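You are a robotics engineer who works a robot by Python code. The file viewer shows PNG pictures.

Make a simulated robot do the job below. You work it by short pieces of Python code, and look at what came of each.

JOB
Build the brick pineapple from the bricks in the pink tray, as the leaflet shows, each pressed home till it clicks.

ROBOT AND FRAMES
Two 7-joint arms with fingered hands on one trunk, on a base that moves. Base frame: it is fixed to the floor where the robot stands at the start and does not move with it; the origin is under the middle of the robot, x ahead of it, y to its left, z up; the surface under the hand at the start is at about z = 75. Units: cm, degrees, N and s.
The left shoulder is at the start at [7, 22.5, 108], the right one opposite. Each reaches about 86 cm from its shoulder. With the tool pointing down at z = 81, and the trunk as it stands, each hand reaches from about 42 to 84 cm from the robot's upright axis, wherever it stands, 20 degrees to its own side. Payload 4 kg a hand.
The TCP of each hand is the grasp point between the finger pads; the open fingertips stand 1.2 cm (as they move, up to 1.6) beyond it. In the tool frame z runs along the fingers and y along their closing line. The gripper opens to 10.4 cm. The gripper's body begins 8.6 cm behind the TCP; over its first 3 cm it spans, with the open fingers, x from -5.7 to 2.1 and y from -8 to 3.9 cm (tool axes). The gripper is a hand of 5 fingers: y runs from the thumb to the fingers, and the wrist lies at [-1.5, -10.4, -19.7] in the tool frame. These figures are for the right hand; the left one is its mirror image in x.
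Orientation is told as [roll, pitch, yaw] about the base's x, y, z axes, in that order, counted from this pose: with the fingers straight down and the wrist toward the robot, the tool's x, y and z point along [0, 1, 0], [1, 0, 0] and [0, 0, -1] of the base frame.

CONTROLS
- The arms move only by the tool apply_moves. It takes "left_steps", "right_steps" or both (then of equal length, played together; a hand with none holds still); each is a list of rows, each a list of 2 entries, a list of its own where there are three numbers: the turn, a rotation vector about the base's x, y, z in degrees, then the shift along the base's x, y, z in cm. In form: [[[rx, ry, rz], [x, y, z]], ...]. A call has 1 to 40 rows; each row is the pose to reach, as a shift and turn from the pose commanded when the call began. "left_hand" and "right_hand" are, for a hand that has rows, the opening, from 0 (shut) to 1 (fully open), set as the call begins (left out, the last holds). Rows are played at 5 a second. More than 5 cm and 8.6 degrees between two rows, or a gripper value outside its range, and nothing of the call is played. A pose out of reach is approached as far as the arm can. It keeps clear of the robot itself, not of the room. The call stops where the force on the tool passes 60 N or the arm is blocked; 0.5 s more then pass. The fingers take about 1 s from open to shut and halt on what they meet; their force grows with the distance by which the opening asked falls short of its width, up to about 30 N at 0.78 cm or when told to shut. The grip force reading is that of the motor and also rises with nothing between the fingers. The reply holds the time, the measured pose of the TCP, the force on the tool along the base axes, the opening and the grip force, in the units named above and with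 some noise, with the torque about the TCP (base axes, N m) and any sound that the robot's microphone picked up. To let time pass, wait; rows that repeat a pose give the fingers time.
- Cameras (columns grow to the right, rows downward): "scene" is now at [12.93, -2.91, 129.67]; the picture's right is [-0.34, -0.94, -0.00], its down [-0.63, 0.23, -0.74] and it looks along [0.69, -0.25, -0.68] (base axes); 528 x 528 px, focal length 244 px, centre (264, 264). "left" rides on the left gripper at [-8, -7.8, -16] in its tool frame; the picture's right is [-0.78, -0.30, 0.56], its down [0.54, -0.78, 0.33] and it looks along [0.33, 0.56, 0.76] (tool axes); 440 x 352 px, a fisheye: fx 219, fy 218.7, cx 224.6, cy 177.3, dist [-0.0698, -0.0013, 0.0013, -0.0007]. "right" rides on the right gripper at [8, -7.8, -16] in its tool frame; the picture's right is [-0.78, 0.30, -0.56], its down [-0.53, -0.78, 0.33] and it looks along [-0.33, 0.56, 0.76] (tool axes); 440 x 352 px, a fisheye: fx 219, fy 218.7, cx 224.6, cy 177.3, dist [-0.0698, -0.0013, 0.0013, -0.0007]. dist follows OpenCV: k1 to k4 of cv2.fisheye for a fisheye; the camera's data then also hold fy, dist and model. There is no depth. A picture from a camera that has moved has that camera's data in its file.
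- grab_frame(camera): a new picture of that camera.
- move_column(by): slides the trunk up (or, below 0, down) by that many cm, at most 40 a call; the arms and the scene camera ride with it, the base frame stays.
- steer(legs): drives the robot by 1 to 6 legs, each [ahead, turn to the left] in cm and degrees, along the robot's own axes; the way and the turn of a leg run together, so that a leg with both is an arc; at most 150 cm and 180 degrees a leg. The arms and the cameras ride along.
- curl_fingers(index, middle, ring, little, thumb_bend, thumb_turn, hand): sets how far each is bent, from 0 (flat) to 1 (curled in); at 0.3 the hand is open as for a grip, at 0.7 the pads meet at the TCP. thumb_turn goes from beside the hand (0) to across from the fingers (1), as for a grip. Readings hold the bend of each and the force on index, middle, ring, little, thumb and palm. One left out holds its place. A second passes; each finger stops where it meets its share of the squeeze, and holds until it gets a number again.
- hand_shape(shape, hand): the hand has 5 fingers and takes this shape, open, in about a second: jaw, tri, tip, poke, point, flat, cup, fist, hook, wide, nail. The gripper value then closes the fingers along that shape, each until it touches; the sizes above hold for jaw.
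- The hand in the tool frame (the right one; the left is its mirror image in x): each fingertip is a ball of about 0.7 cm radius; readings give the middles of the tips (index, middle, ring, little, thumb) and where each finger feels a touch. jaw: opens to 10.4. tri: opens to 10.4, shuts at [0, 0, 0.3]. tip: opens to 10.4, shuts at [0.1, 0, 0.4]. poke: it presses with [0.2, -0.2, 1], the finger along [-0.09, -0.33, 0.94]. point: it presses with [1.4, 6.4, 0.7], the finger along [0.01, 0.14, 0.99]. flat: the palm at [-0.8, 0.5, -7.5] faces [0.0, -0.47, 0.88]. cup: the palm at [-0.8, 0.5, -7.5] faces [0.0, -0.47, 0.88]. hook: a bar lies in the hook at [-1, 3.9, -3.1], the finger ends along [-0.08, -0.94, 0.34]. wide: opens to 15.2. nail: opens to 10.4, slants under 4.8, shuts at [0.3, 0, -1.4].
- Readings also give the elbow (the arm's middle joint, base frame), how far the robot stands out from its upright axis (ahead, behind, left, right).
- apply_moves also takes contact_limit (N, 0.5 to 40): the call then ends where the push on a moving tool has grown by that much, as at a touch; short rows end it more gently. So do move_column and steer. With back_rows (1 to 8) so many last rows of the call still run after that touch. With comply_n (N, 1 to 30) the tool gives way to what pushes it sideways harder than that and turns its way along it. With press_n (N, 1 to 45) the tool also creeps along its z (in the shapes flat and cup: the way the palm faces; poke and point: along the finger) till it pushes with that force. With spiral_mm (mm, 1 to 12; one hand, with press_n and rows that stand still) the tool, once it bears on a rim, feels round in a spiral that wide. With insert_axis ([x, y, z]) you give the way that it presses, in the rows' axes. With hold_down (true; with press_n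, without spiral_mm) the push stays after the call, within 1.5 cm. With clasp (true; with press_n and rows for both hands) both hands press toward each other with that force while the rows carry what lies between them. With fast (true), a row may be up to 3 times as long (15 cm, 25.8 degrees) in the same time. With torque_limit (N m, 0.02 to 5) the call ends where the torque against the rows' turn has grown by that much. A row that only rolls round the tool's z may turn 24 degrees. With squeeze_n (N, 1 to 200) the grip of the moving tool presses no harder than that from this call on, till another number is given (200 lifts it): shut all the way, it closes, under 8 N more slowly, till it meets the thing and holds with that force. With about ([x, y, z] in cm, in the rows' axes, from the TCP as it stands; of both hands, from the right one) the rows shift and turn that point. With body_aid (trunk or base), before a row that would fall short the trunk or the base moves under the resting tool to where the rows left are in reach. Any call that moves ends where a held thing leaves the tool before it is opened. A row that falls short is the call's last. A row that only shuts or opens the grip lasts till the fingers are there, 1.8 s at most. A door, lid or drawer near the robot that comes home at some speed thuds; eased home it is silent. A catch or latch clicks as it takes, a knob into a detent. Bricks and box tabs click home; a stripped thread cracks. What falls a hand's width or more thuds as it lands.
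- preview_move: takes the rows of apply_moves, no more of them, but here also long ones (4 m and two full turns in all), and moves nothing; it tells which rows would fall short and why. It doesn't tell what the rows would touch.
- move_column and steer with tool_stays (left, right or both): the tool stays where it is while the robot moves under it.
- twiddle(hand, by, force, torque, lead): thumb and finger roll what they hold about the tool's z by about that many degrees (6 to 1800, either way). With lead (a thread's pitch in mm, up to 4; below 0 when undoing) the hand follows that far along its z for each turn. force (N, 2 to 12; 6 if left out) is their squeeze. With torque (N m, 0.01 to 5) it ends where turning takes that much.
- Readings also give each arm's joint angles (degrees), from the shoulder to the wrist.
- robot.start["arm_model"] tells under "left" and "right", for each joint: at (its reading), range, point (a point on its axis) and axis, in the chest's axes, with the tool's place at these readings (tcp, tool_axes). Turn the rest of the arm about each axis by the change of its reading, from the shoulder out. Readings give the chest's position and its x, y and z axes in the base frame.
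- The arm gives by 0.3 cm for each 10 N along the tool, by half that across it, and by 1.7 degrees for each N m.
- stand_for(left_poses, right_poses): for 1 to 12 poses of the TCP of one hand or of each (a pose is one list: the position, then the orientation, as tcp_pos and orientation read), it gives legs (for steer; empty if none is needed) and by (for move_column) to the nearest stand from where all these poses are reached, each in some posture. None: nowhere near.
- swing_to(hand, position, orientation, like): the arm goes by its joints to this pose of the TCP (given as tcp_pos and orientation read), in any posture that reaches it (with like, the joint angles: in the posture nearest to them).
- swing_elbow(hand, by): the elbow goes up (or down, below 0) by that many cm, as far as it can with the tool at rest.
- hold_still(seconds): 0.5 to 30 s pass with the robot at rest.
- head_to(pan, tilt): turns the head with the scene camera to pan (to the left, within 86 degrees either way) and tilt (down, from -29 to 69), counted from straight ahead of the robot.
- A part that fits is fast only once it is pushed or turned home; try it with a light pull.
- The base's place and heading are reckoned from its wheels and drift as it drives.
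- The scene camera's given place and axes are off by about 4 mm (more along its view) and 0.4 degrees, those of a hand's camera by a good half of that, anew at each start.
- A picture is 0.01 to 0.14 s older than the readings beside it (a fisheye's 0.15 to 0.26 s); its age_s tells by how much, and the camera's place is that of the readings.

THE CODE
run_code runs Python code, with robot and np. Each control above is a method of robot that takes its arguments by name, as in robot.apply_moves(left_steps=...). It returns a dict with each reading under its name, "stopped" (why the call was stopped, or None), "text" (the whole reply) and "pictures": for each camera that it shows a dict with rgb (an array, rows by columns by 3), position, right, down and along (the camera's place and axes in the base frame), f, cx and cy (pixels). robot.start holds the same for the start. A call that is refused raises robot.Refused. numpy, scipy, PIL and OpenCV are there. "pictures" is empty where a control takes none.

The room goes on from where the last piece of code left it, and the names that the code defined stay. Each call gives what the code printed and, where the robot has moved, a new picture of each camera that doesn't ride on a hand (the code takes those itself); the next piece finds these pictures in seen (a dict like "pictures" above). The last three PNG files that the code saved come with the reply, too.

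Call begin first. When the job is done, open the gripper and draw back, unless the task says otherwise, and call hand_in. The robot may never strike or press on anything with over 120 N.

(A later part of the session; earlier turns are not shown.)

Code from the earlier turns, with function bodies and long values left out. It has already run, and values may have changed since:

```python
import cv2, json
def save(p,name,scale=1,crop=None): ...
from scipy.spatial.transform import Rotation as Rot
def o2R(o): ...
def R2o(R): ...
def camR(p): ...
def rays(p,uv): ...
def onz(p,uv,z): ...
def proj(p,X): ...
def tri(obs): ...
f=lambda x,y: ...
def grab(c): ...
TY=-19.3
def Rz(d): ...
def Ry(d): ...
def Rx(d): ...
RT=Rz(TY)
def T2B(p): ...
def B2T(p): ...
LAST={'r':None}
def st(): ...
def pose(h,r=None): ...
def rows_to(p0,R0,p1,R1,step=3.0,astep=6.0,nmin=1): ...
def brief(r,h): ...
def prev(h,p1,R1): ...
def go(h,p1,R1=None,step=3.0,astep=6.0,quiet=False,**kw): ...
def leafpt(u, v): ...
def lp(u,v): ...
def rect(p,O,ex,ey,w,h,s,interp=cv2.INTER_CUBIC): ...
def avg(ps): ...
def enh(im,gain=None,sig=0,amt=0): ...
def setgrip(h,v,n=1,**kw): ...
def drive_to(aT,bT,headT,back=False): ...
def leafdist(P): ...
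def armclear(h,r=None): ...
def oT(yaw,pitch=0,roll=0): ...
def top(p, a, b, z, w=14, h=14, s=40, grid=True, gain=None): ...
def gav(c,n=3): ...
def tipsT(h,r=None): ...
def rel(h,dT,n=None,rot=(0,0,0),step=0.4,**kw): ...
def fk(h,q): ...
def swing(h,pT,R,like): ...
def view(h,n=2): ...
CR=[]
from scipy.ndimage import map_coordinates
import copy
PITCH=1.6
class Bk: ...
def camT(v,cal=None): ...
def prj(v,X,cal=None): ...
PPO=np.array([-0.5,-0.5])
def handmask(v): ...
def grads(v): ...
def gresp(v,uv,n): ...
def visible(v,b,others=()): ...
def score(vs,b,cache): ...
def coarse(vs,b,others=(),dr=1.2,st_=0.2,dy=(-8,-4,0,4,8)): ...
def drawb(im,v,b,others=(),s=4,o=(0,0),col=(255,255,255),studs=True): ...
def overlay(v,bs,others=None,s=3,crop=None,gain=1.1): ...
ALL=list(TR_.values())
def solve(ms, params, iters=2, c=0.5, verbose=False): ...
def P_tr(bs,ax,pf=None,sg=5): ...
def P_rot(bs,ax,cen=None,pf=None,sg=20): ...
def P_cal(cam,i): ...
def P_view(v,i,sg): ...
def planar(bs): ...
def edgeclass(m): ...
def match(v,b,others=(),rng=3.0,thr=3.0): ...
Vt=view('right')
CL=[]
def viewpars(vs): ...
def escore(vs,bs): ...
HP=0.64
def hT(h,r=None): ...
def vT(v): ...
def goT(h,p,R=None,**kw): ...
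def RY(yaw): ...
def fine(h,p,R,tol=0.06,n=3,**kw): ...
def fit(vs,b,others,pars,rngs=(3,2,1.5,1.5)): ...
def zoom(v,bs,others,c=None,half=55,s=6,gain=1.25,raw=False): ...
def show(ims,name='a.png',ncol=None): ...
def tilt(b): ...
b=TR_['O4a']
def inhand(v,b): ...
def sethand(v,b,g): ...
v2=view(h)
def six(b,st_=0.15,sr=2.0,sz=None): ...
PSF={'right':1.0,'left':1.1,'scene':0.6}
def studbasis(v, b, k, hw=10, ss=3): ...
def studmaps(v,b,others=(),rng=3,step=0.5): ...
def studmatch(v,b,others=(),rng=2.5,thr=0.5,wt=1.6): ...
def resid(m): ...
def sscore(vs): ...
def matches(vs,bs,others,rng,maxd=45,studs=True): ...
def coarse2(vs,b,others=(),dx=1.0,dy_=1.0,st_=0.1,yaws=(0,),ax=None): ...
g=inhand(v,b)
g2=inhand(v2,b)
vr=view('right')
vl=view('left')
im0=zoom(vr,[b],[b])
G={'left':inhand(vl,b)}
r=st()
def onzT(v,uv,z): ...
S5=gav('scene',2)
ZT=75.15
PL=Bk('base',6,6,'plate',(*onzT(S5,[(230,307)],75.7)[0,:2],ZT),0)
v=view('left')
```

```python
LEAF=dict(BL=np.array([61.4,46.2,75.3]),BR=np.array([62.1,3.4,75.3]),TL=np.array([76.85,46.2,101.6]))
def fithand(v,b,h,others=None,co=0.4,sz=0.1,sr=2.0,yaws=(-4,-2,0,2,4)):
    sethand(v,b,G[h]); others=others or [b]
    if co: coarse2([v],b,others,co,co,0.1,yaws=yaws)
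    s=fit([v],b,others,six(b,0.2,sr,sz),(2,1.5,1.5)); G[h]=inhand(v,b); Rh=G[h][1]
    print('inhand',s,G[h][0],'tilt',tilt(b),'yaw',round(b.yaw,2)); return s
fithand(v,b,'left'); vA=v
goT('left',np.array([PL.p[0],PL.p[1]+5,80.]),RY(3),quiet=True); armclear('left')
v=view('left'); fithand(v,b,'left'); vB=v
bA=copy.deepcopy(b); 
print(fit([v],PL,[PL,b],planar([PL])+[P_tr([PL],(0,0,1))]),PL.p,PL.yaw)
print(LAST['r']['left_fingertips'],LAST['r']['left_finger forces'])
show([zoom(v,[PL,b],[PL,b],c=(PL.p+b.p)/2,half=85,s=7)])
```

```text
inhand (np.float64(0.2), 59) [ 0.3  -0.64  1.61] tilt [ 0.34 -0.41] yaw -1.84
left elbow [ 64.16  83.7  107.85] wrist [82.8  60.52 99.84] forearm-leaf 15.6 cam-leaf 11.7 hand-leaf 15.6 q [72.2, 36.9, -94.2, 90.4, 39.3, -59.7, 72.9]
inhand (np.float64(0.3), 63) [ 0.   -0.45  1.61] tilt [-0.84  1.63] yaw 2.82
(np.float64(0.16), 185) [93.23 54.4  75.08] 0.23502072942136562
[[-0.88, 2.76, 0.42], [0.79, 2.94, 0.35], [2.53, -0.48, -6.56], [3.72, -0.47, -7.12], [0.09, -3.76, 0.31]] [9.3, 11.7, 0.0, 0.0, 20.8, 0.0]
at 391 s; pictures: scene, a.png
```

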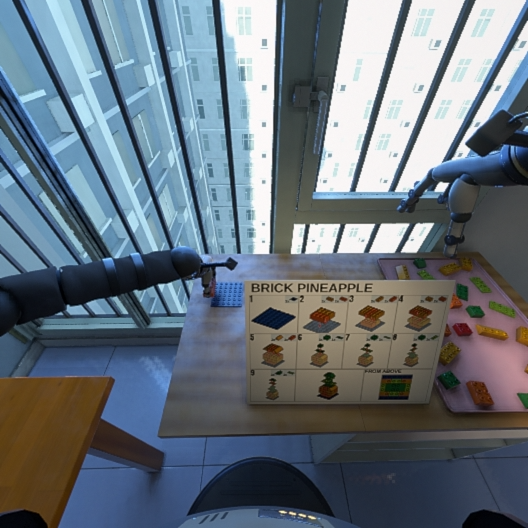

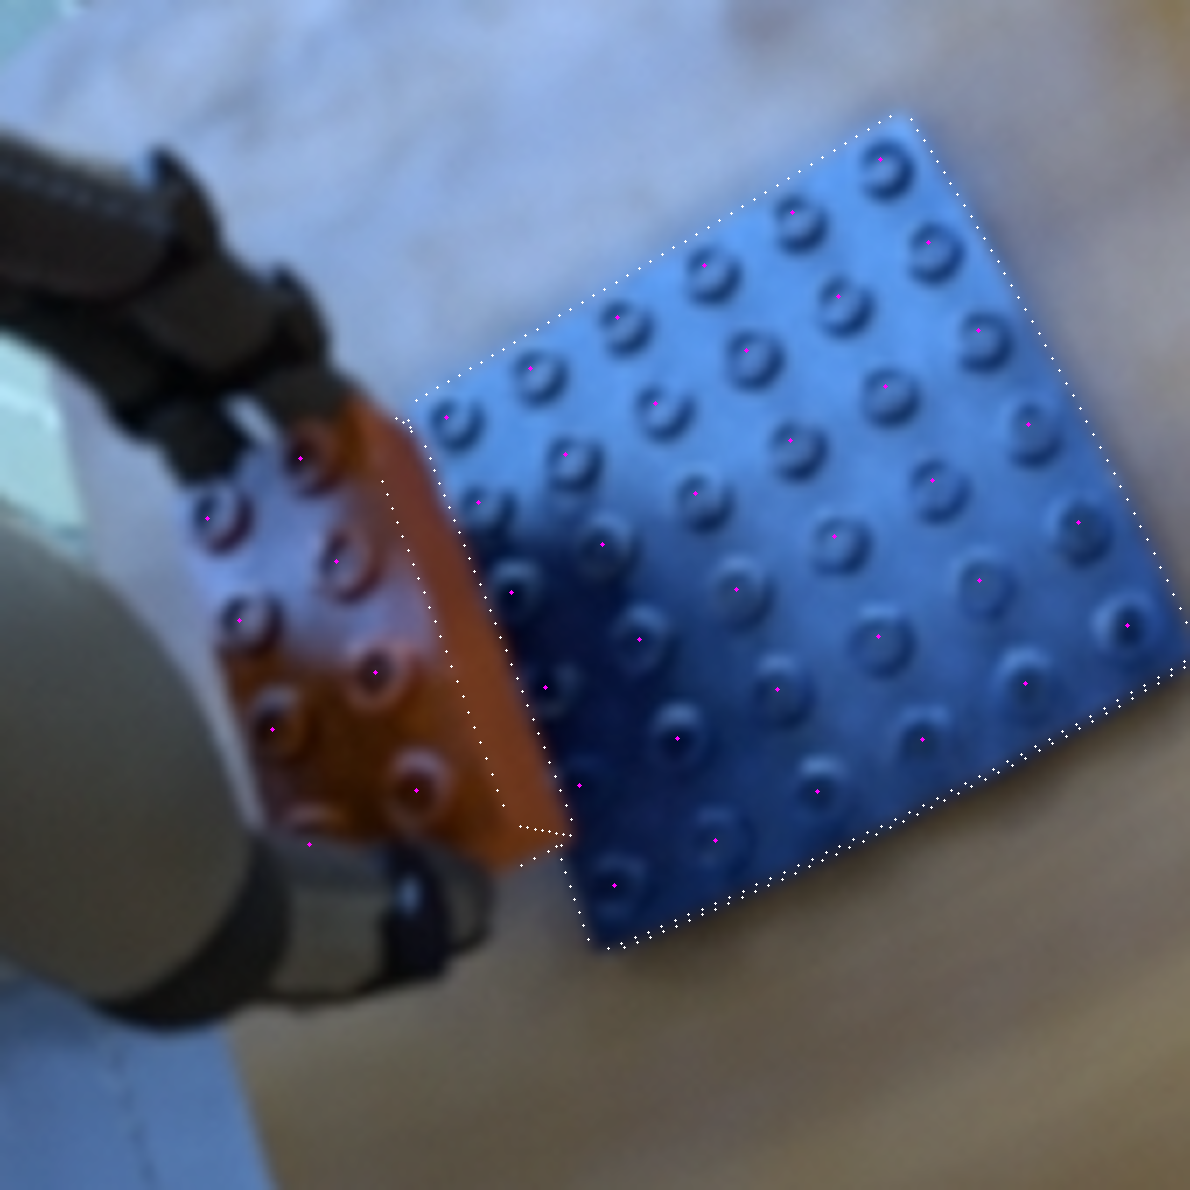

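```python
PL.R=Rz(180)@PL.R
ims=[]
for i in range(3):
    robot.hold_still(seconds=1.0); v=view('left',1); fithand(v,b,'left',co=0.3); print(LAST['r']['left_fingertips'],LAST['r']['left_finger forces'],LAST['r']['left_gripper_force'])
ims.append(zoom(v,[b],[b]))
for d in ([0,-1.5,0],[0,-1.5,0],[0,0,-1]):
    rel('left',d,step=0.3); v=view('left',1); fithand(v,b,'left',co=0.3); print(LAST['r']['left_fingertips'],LAST['r']['left_finger forces'])
ims.append(zoom(v,[b],[b])); show(ims)
```

```text
inhand (np.float64(0.31), 64) [-0.01 -0.45  1.61] tilt [-1.01  1.98] yaw 2.82
[[-0.88, 2.76, 0.42], [0.79, 2.94, 0.35], [2.53, -0.48, -6.56], [3.72, -0.47, -7.12], [0.09, -3.76, 0.31]] [9.2, 11.6, 0.0, 0.0, 20.9, 0.0] 17.9
inhand (np.float64(0.33), 66) [-0.01 -0.45  1.61] tilt [-1.11  2.16] yaw 2.86
[[-0.88, 2.76, 0.42], [0.79, 2.94, 0.35], [2.53, -0.48, -6.56], [3.72, -0.47, -7.12], [0.09, -3.76, 0.31]] [9.3, 11.6, 0.0, 0.0, 20.9, 0.0] 18.7
inhand (np.float64(0.33), 62) [ 0.   -0.46  1.59] tilt [-0.92  2.12] yaw 4.03
[[-0.88, 2.76, 0.42], [1.04, 2.85, 0.43], [2.53, -0.48, -6.56], [3.72, -0.47, -7.12], [0.01, -3.75, 0.3]] [10.2, 10.4, 0.0, 0.0, 20.6, 0.1] 18.0
inhand (np.float64(0.27), 56) [ 0.2  -0.68  1.57] tilt [-0.73  2.5 ] yaw 3.29
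[[-0.88, 2.76, 0.42], [0.87, 2.89, 0.34], [2.53, -0.48, -6.56], [3.72, -0.47, -7.12], [0.13, -3.81, 0.31]] [9.6, 11.6, 0.0, 0.0, 21.3, 0.0]
inhand (np.float64(0.27), 62) [-0.02 -0.62  1.55] tilt [-0.84  2.61] yaw 3.62
[[-0.88, 2.76, 0.42], [0.87, 2.89, 0.34], [2.53, -0.48, -6.56], [3.72, -0.47, -7.12], [0.13, -3.81, 0.31]] [9.8, 11.0, 0.0, 0.0, 20.9, 0.1]
inhand (np.float64(0.18), 59) [ 0.   -0.57  1.55] tilt [-1.02  2.92] yaw 3.08
[[-0.88, 2.76, 0.42], [0.87, 2.89, 0.34], [2.53, -0.48, -6.56], [3.72, -0.47, -7.12], [0.13, -3.81, 0.31]] [9.8, 11.1, 0.1, 0.1, 20.9, 0.0]
at 402 s; pictures: scene, a.png
```

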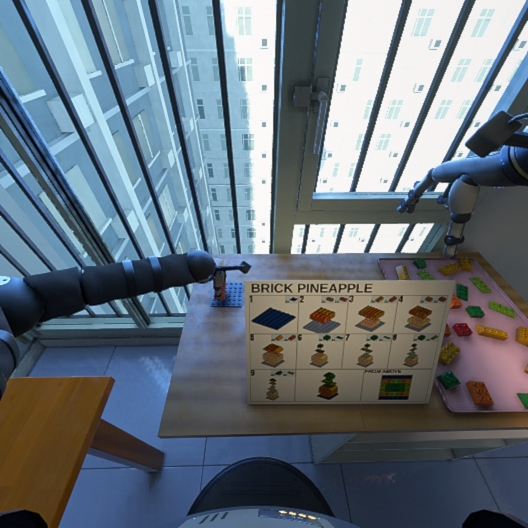

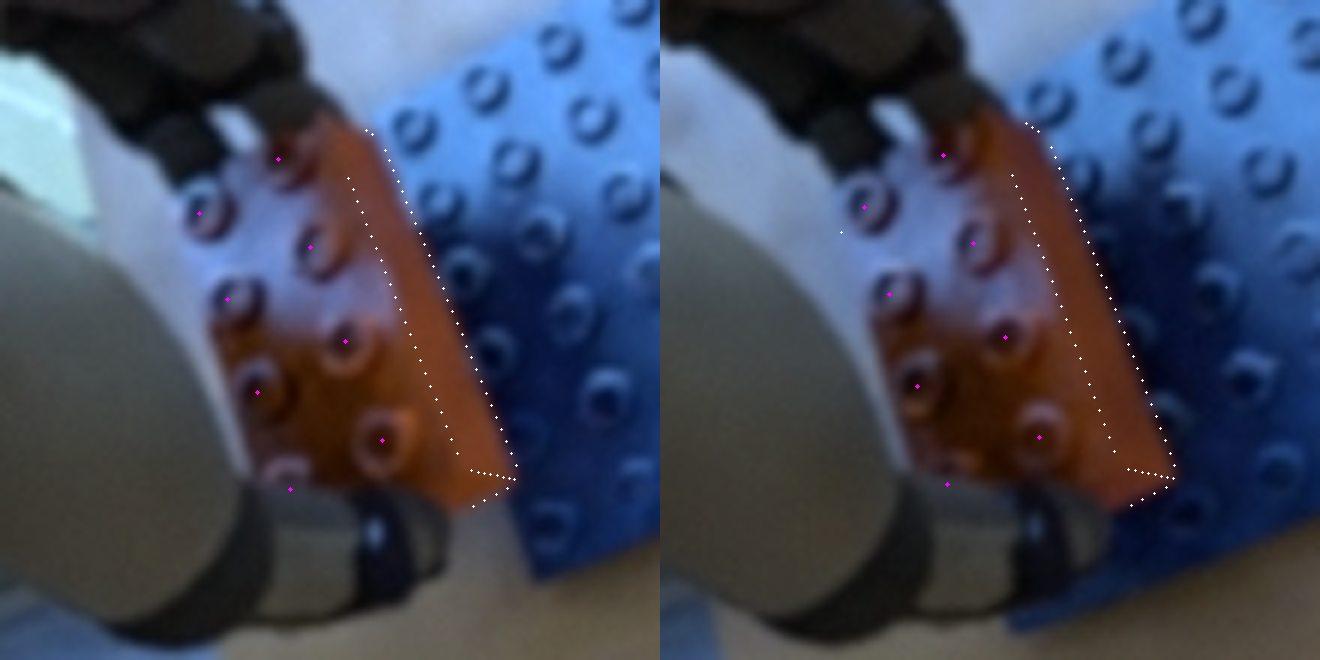

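```python
G0={}
def fithand(v,b,h,others=None,co=0.3,sz=0.08,sr=1.2,yaws=(-3,0,3),quiet=False):
    # x,y,yaw start from the last fit; height and tilt are anchored to the pick
    g=G[h]; g0=G0.get(h,g); 
    yw=Rot.from_matrix(g[1]@g0[1].T).as_rotvec()[2]
    sethand(v,b,(np.array([g[0][0],g[0][1],g0[0][2]]),Rot.from_rotvec([0,0,yw]).as_matrix()@g0[1])); others=others or [b]
    if co: coarse2([v],b,others,co,co,0.1,yaws=yaws)
    s=fit([v],b,others,six(b,0.3,sr,sz),(2,1.5,1.5)); G[h]=inhand(v,b)
    if not quiet: print('inhand',s,G[h][0],'tilt',tilt(b),'yaw',round(b.yaw,2))
    return s
G0['left']=g2
MODEL=[PL]
def target(x,y,z,yaw): return PL.W(np.array([[x*PITCH,y*PITCH,z]]))[0], PL.yaw+yaw
def wrap(a,m=180): return (a+m/2)%m-m/2
def fitmodel(vs,extra=(),z=False,co=0,rngs=(2,1.5,1.5)):
    pars=[P_tr(MODEL,(1,0,0),None,1),P_tr(MODEL,(0,1,0),None,1),P_rot(MODEL,(0,0,1))]+([P_tr(MODEL,(0,0,1))] if z else [])
    p0=PL.p.copy(); y0=PL.yaw
    s=fit(vs,MODEL,MODEL+list(extra),pars,rngs); return s,PL.p-p0,round(wrap(PL.yaw-y0),2)
def err(b,tg,sym=180):
    p,y=target(*tg); return p-b.p, wrap(y-b.yaw,sym)
def servo(h,b,tg,hover,sym=180,n=4,tol=0.07,step=0.5):
    for i in range(n+1):
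        v=view(h); fithand(v,b,h,quiet=True); s=fitmodel([v],[b]); e,ey=err(b,tg,sym)
        print('servo',s,'err',e,round(ey,1),'inhand',G[h][0],'tilt',tilt(b))
        if i==n or (np.linalg.norm(e[:2])<tol and abs(ey)<0.8 and abs(e[2]+hover)<0.15): break
        p,R=hT(h); Q=Rz(ey); d=e+[0,0,hover]+(Q@(p-b.p)-(p-b.p))
        r=rel(h,d,rot=(0,0,ey),n=max(2,int(np.ceil(np.linalg.norm(d)/step)),int(abs(ey)/3)+1),contact_limit=3)
        if r['stopped']: print(r['stopped']); break
    return v
TG=(0,-1,HP,0)
v=servo('left',b,TG,0.8)
show([zoom(v,[PL,b],[PL,b],c=(PL.p+b.p)/2,half=75,s=7)])
```

```text
servo ((np.float64(0.29), 144), array([ 0.02, -0.01,  0.  ]), np.float64(0.23)) err [ 0.71 -0.34 -1.89] -1.5 inhand [ 0.04 -0.57  1.61] tilt [-0.87 -0.13]
servo ((np.float64(0.26), 144), array([-0.  , -0.05,  0.  ]), np.float64(-0.04)) err [-0.12 -0.14 -0.76] 0.2 inhand [-0.04 -0.42  1.6 ] tilt [-0.6   0.16]
servo ((np.float64(0.22), 141), array([-0.03,  0.15,  0.  ]), np.float64(0.01)) err [ 0.07  0.05 -0.71] 0.7 inhand [ 0.22 -0.57  1.63] tilt [-0.53  0.69]
servo ((np.float64(0.18), 137), array([ 0.  , -0.05,  0.  ]), np.float64(-0.06)) err [-0.04  0.04 -0.85] -1.0 inhand [ 0.13 -0.62  1.6 ] tilt [-0.14  0.4 ]
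servo ((np.float64(0.19), 143), array([ 0.08, -0.09,  0.  ]), np.float64(-0.08)) err [-0.08  0.03 -0.82] 0.1 inhand [-0.06 -0.56  1.58] tilt [-0.34  0.16]
at 408 s; pictures: scene, a.png
```

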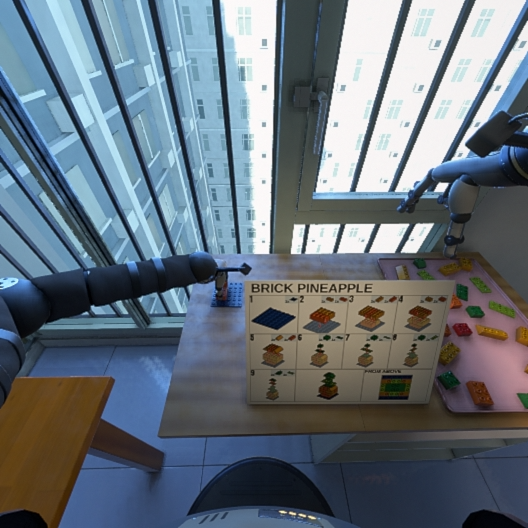

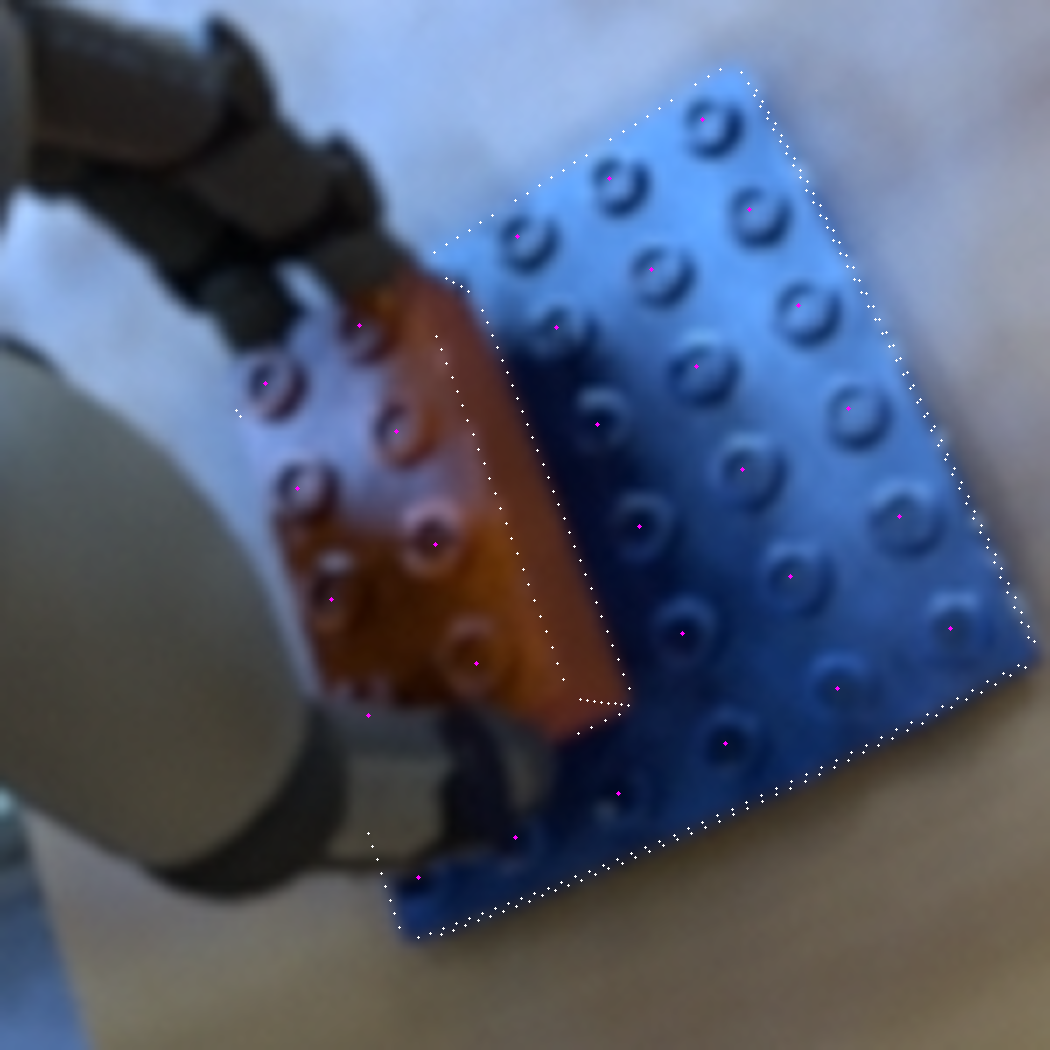

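```python
for vv in [vA,vB,v,v2,vl]+CL[:4]:
    p,R=vv['tcp']; print((np.array(vv['position'])-p)@R, Rot.from_matrix(R.T@camR(vv)).as_rotvec(degrees=True))
for i in range(3):
    r=st(); q=grab('left'); print(r['left_tcp_pos'],r['left_orientation'],q['position'],q['along'])
```

```text
[ -7.92  -7.85 -16.  ] [ -38.73  -38.21 -143.68]
[ -8.06  -7.71 -15.96] [ -38.52  -38.55 -143.68]
[ -8.18  -7.78 -15.96] [ -38.74  -38.28 -143.6 ]
[ -8.08  -7.86 -15.86] [ -38.72  -38.39 -143.63]
[ -8.11  -7.81 -15.91] [ -38.76  -38.47 -143.54]
[ -8.02  -7.87 -15.86] [ -38.62  -38.51 -143.6 ]
[ -8.02  -7.91 -15.86] [ -38.63  -38.43 -143.67]
[ -7.97  -7.7  -16.  ] [ -38.62  -38.62 -143.62]
[ -8.04  -7.8  -15.94] [ -38.7   -38.56 -143.6 ]
[107.17, 21.81, 78.12] [-0.2, 0.5, -17.6] [97.44 16.39 94.17] [ 0.62  0.15 -0.77]
[107.17, 21.81, 78.12] [-0.2, 0.5, -17.6] [97.44 16.39 94.17] [ 0.62  0.15 -0.77]
[107.17, 21.81, 78.12] [-0.2, 0.5, -17.6] [97.44 16.39 94.17] [ 0.62  0.15 -0.77]
at 409 s; pictures: scene
```

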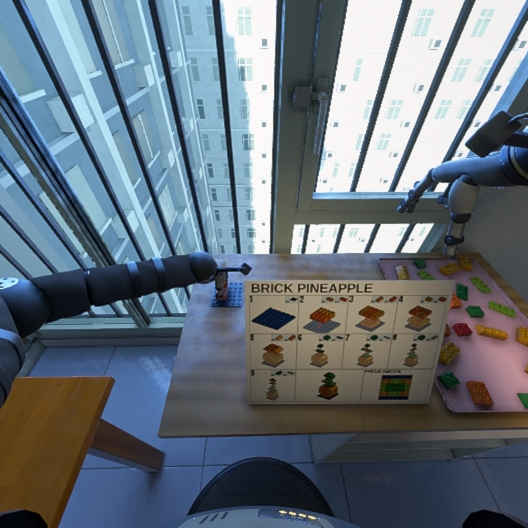

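```python
MNT={}
for h_,vs in (('left',CL+[vA,vB,v,v2,vl]),('right',CR+[Vt,vr])):
    t=np.mean([(np.array(x['position'])-x['tcp'][0])@x['tcp'][1] for x in vs],0); Rm=Rot.from_matrix(np.array([x['tcp'][1].T@camR(x) for x in vs])).mean().as_matrix()
    MNT[h_]=(t,Rm); print(t)
def view(h,n=2,wait=True):
    r=st() if wait else LAST['r']; p=gav(h,n); p['cam']=h
    pa,Ra=pose(h); t,Rm=MNT[h]; Rb=camR(p)@Rm.T
    R=Rot.from_matrix(np.array([Ra,Rb])).mean().as_matrix(); pb=np.array(p['position'])-R@t
    pp=0.55*pa+0.45*pb
    p['tcp']=(pp,R); p['_R']=RT.T@R@Rm; p['_p']=B2T(pp+R@t); p['tips']=np.array(r[h+'_fingertips']); p['q']=r[h+'_joint angles']; return p
def txt(r):
    print('\n'.join(l for l in r['text'].split('\n') if not any(l.startswith(k) for k in ('left_','right_','trunk','robot x','stands','chest','head pan'))))
G0['left']=(np.array([0,0,1.62]),G0['left'][1])
v=servo('left',b,TG,0.7,n=2)
z_before=hT('left')[0]
r=robot.apply_moves(left_steps=[[[0,0,0],[0,0,0]]]*8,press_n=5); LAST['r']=r; txt(r); brief(r,'left'); print(hT('left')[0]-z_before,r['left_mean force'])
v=servo('left',b,TG,0.0,n=0)
show([zoom(v,[PL,b],[PL,b],c=(PL.p+b.p)/2,half=75,s=5)])
```

```text
[ -8.05  -7.81 -15.93]
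[  8.05  -7.87 -16.07]
servo ((np.float64(0.22), 142), array([0.01, 0.05, 0.  ]), np.float64(0.02)) err [-0.07  0.03 -0.81] 0.3 inhand [ 0.04 -0.56  1.6 ] tilt [-0.31  0.21]
servo ((np.float64(0.25), 144), array([-0.05,  0.05,  0.  ]), np.float64(0.02)) err [ 0.04  0.02 -0.65] -0.1 inhand [ 0.05 -0.57  1.62] tilt [-0.33  0.59]
t: 412.4
left joints allow a turn about the tool's z of: [40.0, -100.0]
left T [93.81 56.08 77.75] o [-0.2, 0.3, -17.5] F [-0.1, 1.6, 5.0] w 4.64 stop None {}
[-0.02  0.09 -0.22] [-0.61, 0.83, 3.93]
servo ((np.float64(0.17), 137), array([-0.08, -0.02,  0.  ]), np.float64(-0.04)) err [-0.5  -0.06 -0.38] -0.3 inhand [ 0.09 -0.12  1.62] tilt [-0.82  0.57]
at 413 s; pictures: scene, a.png
```

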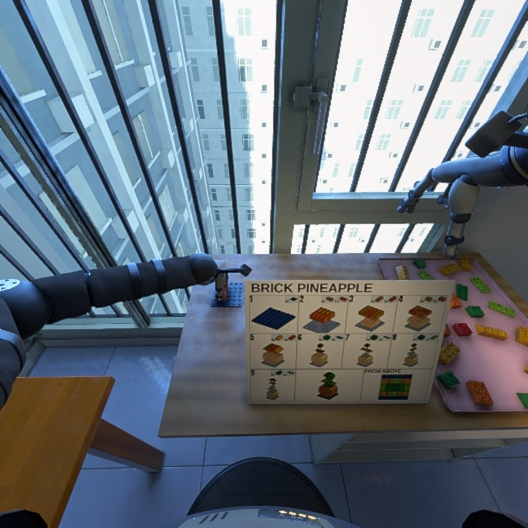

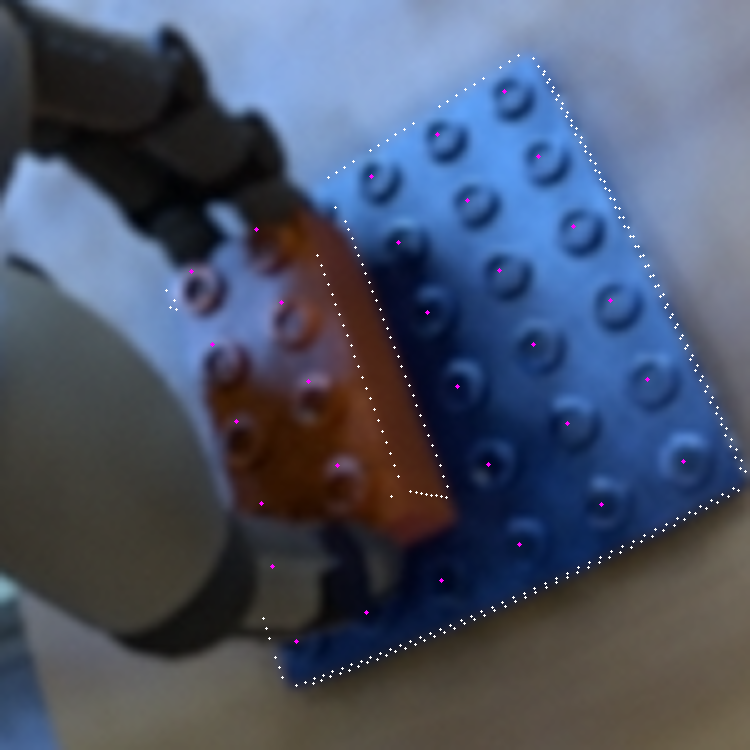

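```python
G['left']=(np.array([0.05,-0.57,1.62]),G['left'][1]); sethand(v,b,G['left'])
sm=studmaps(v,b,[b],5,0.5)
print([(k,round(M.max(),2),off[np.array(np.unravel_index(M.argmax(),M.shape))[::-1]]) for k,u0,M,off in sm])
w=dict(v); w['rgb']=v['rgb']+handmask(v)[...,None]*np.array([0,30,0])
show([zoom(w,[b],[b],half=70,s=5)]+[cv2.resize(np.hstack([enh(np.dstack([M]*3)*255,1.0) for k,u0,M,off in sm]),None,fx=6,fy=6,interpolation=0)],ncol=2)
```

```text
[(np.int64(2), np.float64(0.59), array([-1.5, -5. ])), (np.int64(4), np.float64(0.52), array([-5., -5.]))]
at 413 s; pictures: a.png
```

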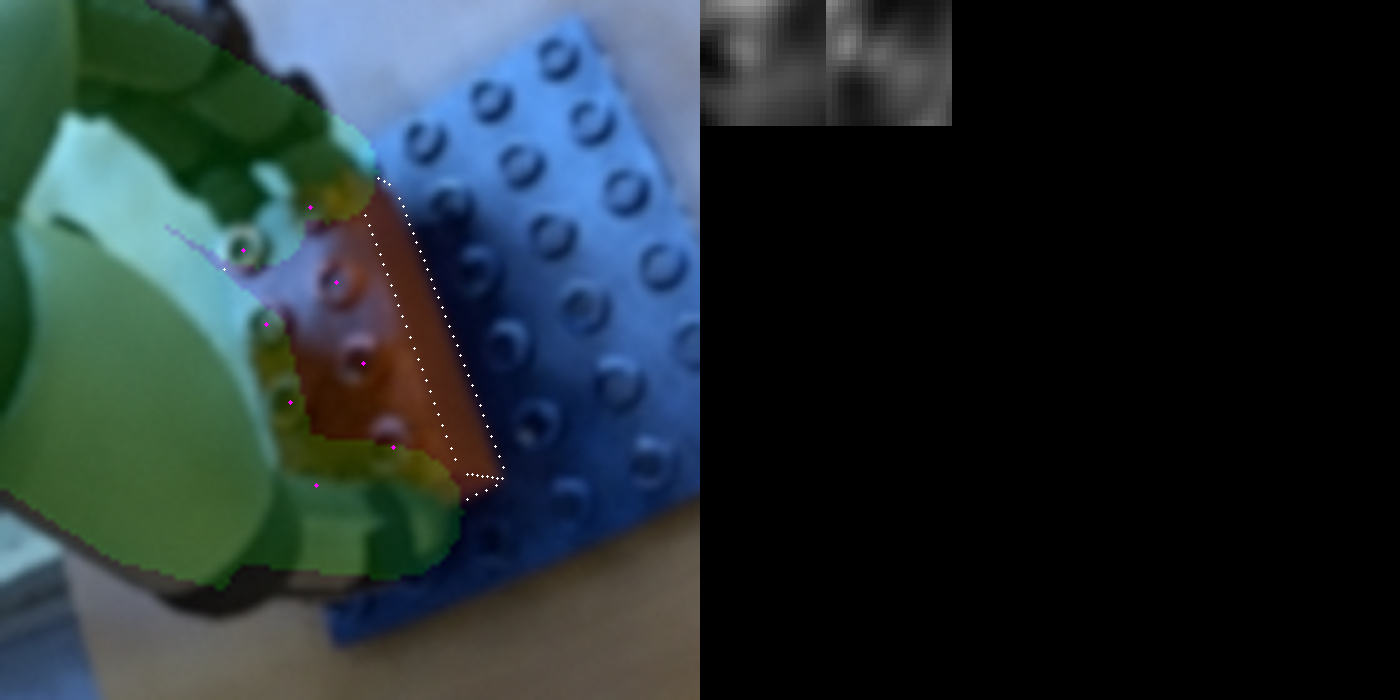

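```python
def handspheres(v):
    t=v['tips'].copy(); sx=1 if v['cam']=='right' else -1
    if 'grip' in v:   # true pad places round a held thing: (y of finger face, y of thumb face)
        for i in (0,1):
            if t[i,2]>-2.5: t[i,1]=v['grip'][0]+0.6
        t[4,1]=v['grip'][1]-0.6
    ch=[]
    for i,bx in ((0,0.9),(1,-0.9),(2,-2.6),(3,-4.2)):
        p=t[i]; 
        if p[2]>-2.5: ch.append([(*p,0.68),(p[0]*0.8+0.2*bx*sx,p[1]*0.9+1.0,p[2]-1.7,0.85),(bx*sx,p[1]*0.55+2.9,-4.2,1.0),(bx*sx*1.1,2.9,-8.3,1.15)])
        else: ch.append([(*p,0.75),(bx*sx,2.0,-4.0,1.0),(bx*sx*1.1,2.9,-8.3,1.15)])
    p=t[4]
    ch.append([(*p,0.7),(p[0],p[1]-0.15,p[2]-1.7,0.9),(0,p[1]*0.72-0.7,-4.6,1.05),(-0.1*sx,p[1]*0.45-1.5,-6.6,1.65),(-0.2*sx,p[1]*0.2-2.4,-8.6,1.85)])
    S=[]
    for c in ch:
        c=np.array(c,float)
        for a_,b_ in zip(c[:-1],c[1:]): S+=[a_+(b_-a_)*u for u in np.linspace(0,1,8)]
    return np.array(S)
def handmask(v):
    if 'mask' in v: return v['mask']
    Hh_,Ww=v['rgb'].shape[:2]; m=np.zeros((Hh_,Ww),np.uint8)
    if v['cam']!='scene':
        poly=np.array([(270,140),(292,138),(330,165),(372,208),(440,205),(440,352),(318,352),(312,300),(292,240),(280,190)],float)
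        if v['cam']=='left': poly[:,0]=449-poly[:,0]
        cv2.fillPoly(m,[poly.astype(np.int32)],1)
        p,R=vT(v); S=handspheres(v); P=p+S[:,:3]@R.T; uv=prj(v,P); d=np.linalg.norm(P-camT(v)[0],axis=1)
        for q,r_ in zip(uv,S[:,3]/d*v['f']+1.0): cv2.circle(m,(int(round(q[0])),int(round(q[1]))),int(round(r_)),1,-1)
        yy,xx=np.mgrid[:Hh_,:Ww]; m[np.hypot(xx-v['cx'],yy-v['cy'])>208]=1
    m[:4]=1;m[-4:]=1;m[:,:4]=1;m[:,-4:]=1
    v['mask']=m; return m
def setgripmask(v,b,g):
    ext=np.abs(g[1][1,:2])@np.array([b.nx,b.ny])*PITCH/2
    v['grip']=(g[0][1]+ext,g[0][1]-ext); v.pop('mask',None)
def maskim(v):
    w=dict(v); m=handmask(v); e=m-cv2.erode(m,np.ones((3,3),np.uint8)); w['rgb']=np.where(e[...,None]>0,np.array([0,200,0]),v['rgb']); return w
def studmaps(v,b,others=(),rng=3,step=0.5):
    C,_=camT(v); out=[]; m=handmask(v)
    P=b.W(np.c_[b.S,np.full(len(b.S),b.h+0.3)]); ok=np.ones(len(P),bool)
    for o in others:
        if o is not b and np.linalg.norm(o.p-b.p)<18: ok&=~o.blocks(P,C,grow=0.3 if o.p[2]+o.h>b.p[2]+b.h+0.3 else -0.1)
    uv=prj(v,P); iu=np.round(uv).astype(int)
    ok&=(iu[:,0]>15)&(iu[:,0]<m.shape[1]-15)&(iu[:,1]>15)&(iu[:,1]<m.shape[0]-15)
    ok[ok]&=m[iu[ok,1],iu[ok,0]]==0
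    off=np.arange(-rng,rng+.01,step); OX,OY=np.meshgrid(off,off)
    if 'HPf' not in v:
        im=np.log(v['rgb'].astype(np.float32)+20)*100; v['HPf']=im-cv2.GaussianBlur(im,(0,0),HPS)
    img=v['HPf']
    for k in np.where(ok)[0]:
        hw=int(min(14,np.ceil(0.95*v['f']/np.linalg.norm(C-P[k]))+1))
        u0,Bs,w=studbasis(v,b,k,hw); yy,xx=np.mgrid[-hw:hw+1,-hw:hw+1]
        Bs=np.array([x-cv2.GaussianBlur(x,(0,0),HPS,borderType=cv2.BORDER_CONSTANT) for x in Bs])
        w=w*(m[np.clip(yy+int(round(u0[1])),0,m.shape[0]-1),np.clip(xx+int(round(u0[0])),0,m.shape[1]-1)]==0); sel=w>0.02
        if sel.sum()<25: continue
        xx=xx[sel];yy=yy[sel];ws=np.sqrt(w[sel])
        Bg=np.stack([np.ones(len(xx)),xx/hw,yy/hw],1)*ws[:,None]; Qg,_=np.linalg.qr(Bg)
        F=Bs[:,sel].T*ws[:,None]; F=F-Qg@(Qg.T@F)
        Mi=np.linalg.inv(F.T@F+np.diag(LAM*sel.sum()/150))
        I=cv2.remap(img,(u0[0]+OX.reshape(-1,1)+xx[None]).astype(np.float32),(u0[1]+OY.reshape(-1,1)+yy[None]).astype(np.float32),cv2.INTER_CUBIC,borderMode=cv2.BORDER_REPLICATE)*ws[None,:,None]
        I=I.transpose(0,2,1); I=I-(I@Qg)@Qg.T; e0=(I**2).sum((1,2)); pr=I@F; e1=((pr@Mi)*pr).sum((1,2))
        out.append((k,u0,(e1/(e0+3*sel.sum()*1.0)).reshape(OX.shape),off))
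    return out
HPS=2.0; LAM=np.array([0.02,0.1,0.02,0.1,0.02,0.1])
ims=[];mm=[]
for vv in (v,vB):
    vv.pop('HPf',None); setgripmask(vv,b,G['left']); sethand(vv,b,G['left'])
    sm=studmaps(vv,b,[b],5,0.5)
    print([(int(k),round(float(M.max()),2),off[np.array(np.unravel_index(M.argmax(),M.shape))[::-1]]) for k,u0,M,off in sm])
    ims.append(zoom(maskim(vv),[b],[b],half=70,s=4)); mm.append(cv2.resize(np.hstack([enh(np.dstack([M]*3)*255,1.0) for k,u0,M,off in sm]),None,fx=3,fy=3,interpolation=0))
for vv in (CR[3],Vt):
    vv.pop('mask',None); ims.append(overlay(maskim(vv),[],s=4,crop=(170,140,310,280)))
show(ims+mm,ncol=2)
```

```text
[(0, 0.55, array([-1.5, -1. ])), (2, 0.53, array([-1.5, -0.5])), (3, 0.61, array([-1. , -0.5])), (4, 0.73, array([-1. , -0.5])), (5, 0.62, array([-1.,  0.])), (6, 0.65, array([-1. , -0.5])), (7, 0.87, array([-0.5, -0.5]))]
[(0, 0.63, array([-0.5, -2. ])), (2, 0.71, array([ 0., -2.])), (3, 0.47, array([ 0.5, -4.5])), (4, 0.77, array([ 0. , -2.5])), (5, 0.69, array([ 0., -2.])), (6, 0.74, array([ 0., -2.])), (7, 0.89, array([ 0., -2.]))]
at 413 s; pictures: a.png
```

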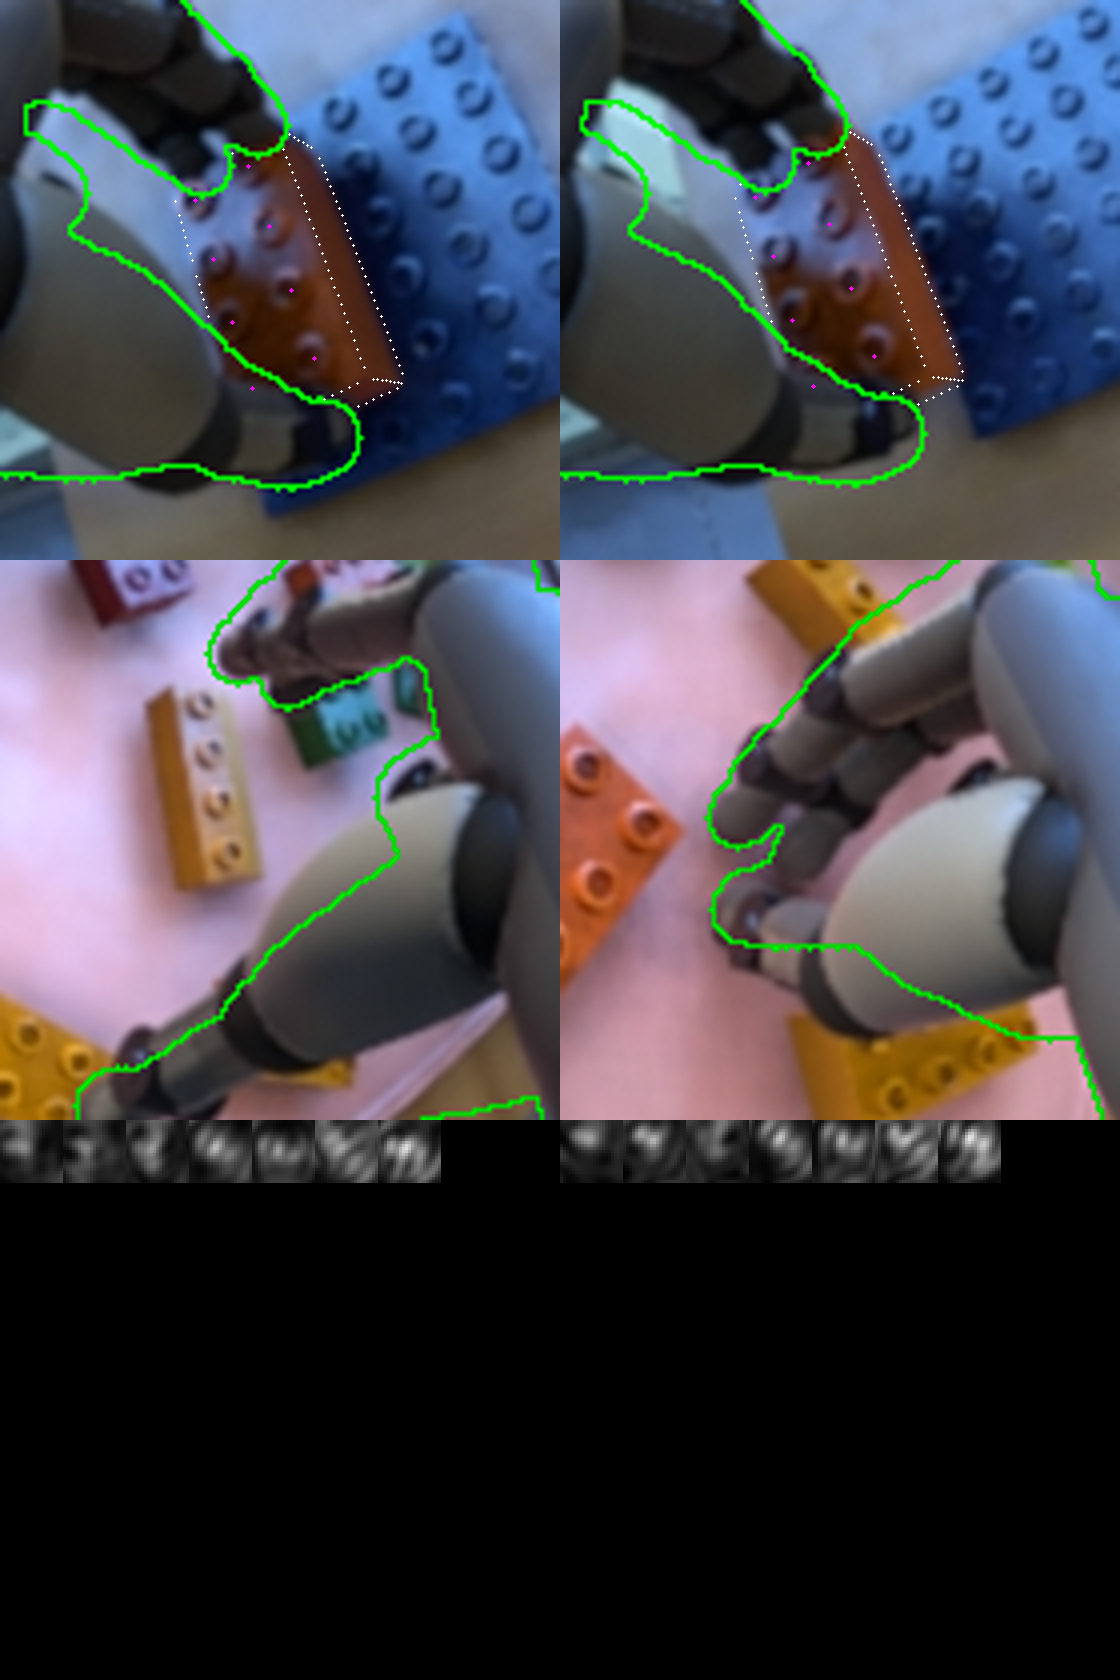

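```python
def handspheres(v):
    t=v['tips'].copy(); sx=1 if v['cam']=='right' else -1
    if 'grip' in v:
        for i in (0,1):
            if t[i,2]>-2.5: t[i,1]=v['grip'][0]+0.65
        t[4,1]=v['grip'][1]-0.6
    ch=[]
    for i,bx in ((0,0.9),(1,-0.9),(2,-2.6),(3,-4.2)):
        p=t[i]
        if p[2]>-2.5: ch.append([(*p,0.62),(p[0]*0.8+0.2*bx*sx,p[1]*0.9+1.0,p[2]-1.7,0.85),(bx*sx,p[1]*0.55+2.7,-4.2,1.0),(bx*sx*1.1,2.7,-8.3,1.15)])
        else: ch.append([(*p,0.75),(bx*sx,2.0,-4.0,1.0),(bx*sx*1.1,2.9,-8.3,1.15)])
    p=t[4]
    ch.append([(*p,0.68),(p[0],p[1]-0.15,p[2]-1.7,0.9),(0.1*sx,p[1]*0.7-1.0,-4.4,1.05),(0.2*sx,p[1]*0.5-1.3,-5.8,1.6),(0.3*sx,p[1]*0.25-1.8,-7.8,2.05),(0.2*sx,p[1]*0.1-2.0,-9.3,1.9)])
    S=[]
    for c in ch:
        c=np.array(c,float)
        for a_,b_ in zip(c[:-1],c[1:]): S+=[a_+(b_-a_)*u for u in np.linspace(0,1,8)]
    return np.array(S)
def fithand(v,b,h,others=None,co=0.3,sz=0.08,sr=1.2,yaws=(-2,0,2),quiet=False):
    g=G[h]; g0=G0.get(h,g); setgripmask(v,b,g)
    yw=Rot.from_matrix(g[1]@g0[1].T).as_rotvec()[2]
    sethand(v,b,(np.array([g[0][0],g[0][1],g0[0][2]]),Rot.from_rotvec([0,0,yw]).as_matrix()@g0[1])); others=others or [b]
    if co: coarse2([v],b,others,co,co,0.1,yaws=yaws)
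    s=fit([v],b,others,six(b,0.3,sr,sz),(2,1.5,1.5)); G[h]=inhand(v,b)
    if not quiet: print('inhand',s,G[h][0],'tilt',tilt(b),'yaw',round(b.yaw,2))
    return s
v=servo('left',b,TG,0.0,n=0); im0=zoom(maskim(v),[PL,b],[PL,b],c=(PL.p+b.p)/2,half=75,s=4)
z_before=hT('left')[0]
r=robot.apply_moves(left_steps=[[[0,0,0],[0,0,0]]]*3,press_n=20,spiral_mm=3); LAST['r']=r; txt(r); brief(r,'left'); print(hT('left')[0]-z_before,r['left_finger forces'])
v=servo('left',b,TG,0.0,n=0)
show([im0,zoom(v,[PL,b],[PL,b],c=(PL.p+b.p)/2,half=75,s=4)])
```

```text
servo ((np.float64(0.15), 151), array([0., 0., 0.]), np.float64(-0.02)) err [-0.06 -0.01 -0.48] 0.3 inhand [ 0.06 -0.55  1.52] tilt [-0.77  0.02]
t: 430.0
left joints allow a turn about the tool's z of: [100.0, -90.0]
the left tool went since the first touch: [0.47, -0.15, -0.36]
left T [94.32 56.01 77.45] o [1.5, 3.5, -15.3] F [1.8, 0.9, 3.7] w 4.66 stop None {}
[ 0.5  -0.07 -0.3 ] [10.3, 12.7, 0.0, 0.2, 21.4, 0.0]
servo ((np.float64(0.45), 112), array([-0.01,  0.14,  0.  ]), np.float64(1.72)) err [-0.49  0.09 -0.3 ] 0.5 inhand [ 0.1  -0.63  1.52] tilt [-0.06  3.36]
at 431 s; pictures: scene, a.png
```

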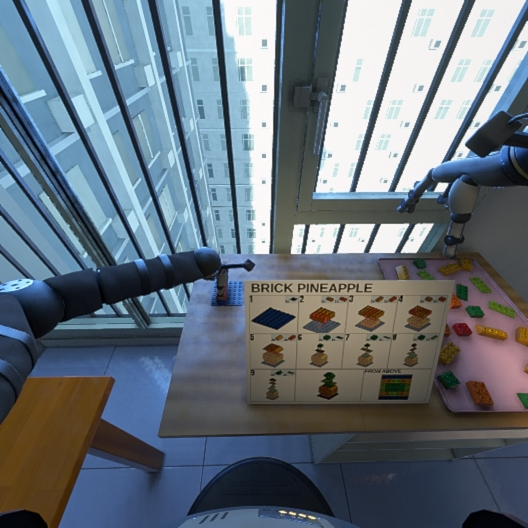

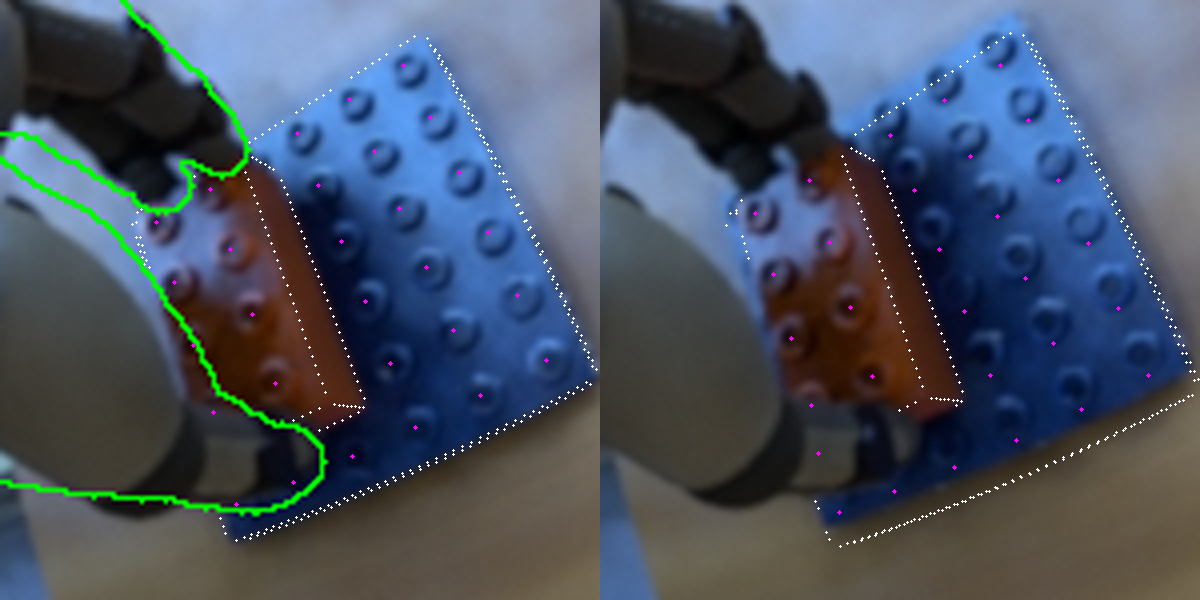

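```python
print(coarse2([v],PL,[PL,b],0.7,0.7,0.1,yaws=(-2,0,2)))
v=servo('left',b,TG,0.0,n=0); im0=zoom(v,[PL,b],[PL,b],c=(PL.p+b.p)/2,half=75,s=6)
print(LAST['r']['left_mean force'],LAST['r']['left_wrist_torque'],tipsT('left'),PL.p,PL.yaw)
show([im0])
```

```text
(np.float64(38.3), array([ 0.6 ,  0.02, -0.  ]), 0)
servo ((np.float64(0.44), 152), array([-0.05, -0.03,  0.  ]), np.float64(-0.14)) err [ 0.06  0.09 -0.3 ] 0.3 inhand [ 0.1  -0.63  1.52] tilt [-0.22  3.48]
[0.51, 0.22, 4.66] [-0.07, -0.21, -0.01] [[97.   55.27 76.86]
 [97.17 57.   76.91]
 [94.08 58.35 84.09]
 [94.05 59.52 84.68]
 [90.39 55.9  77.46]] [93.72 54.58 75.08] -178.14354613118272
at 431 s; pictures: scene, a.png
```

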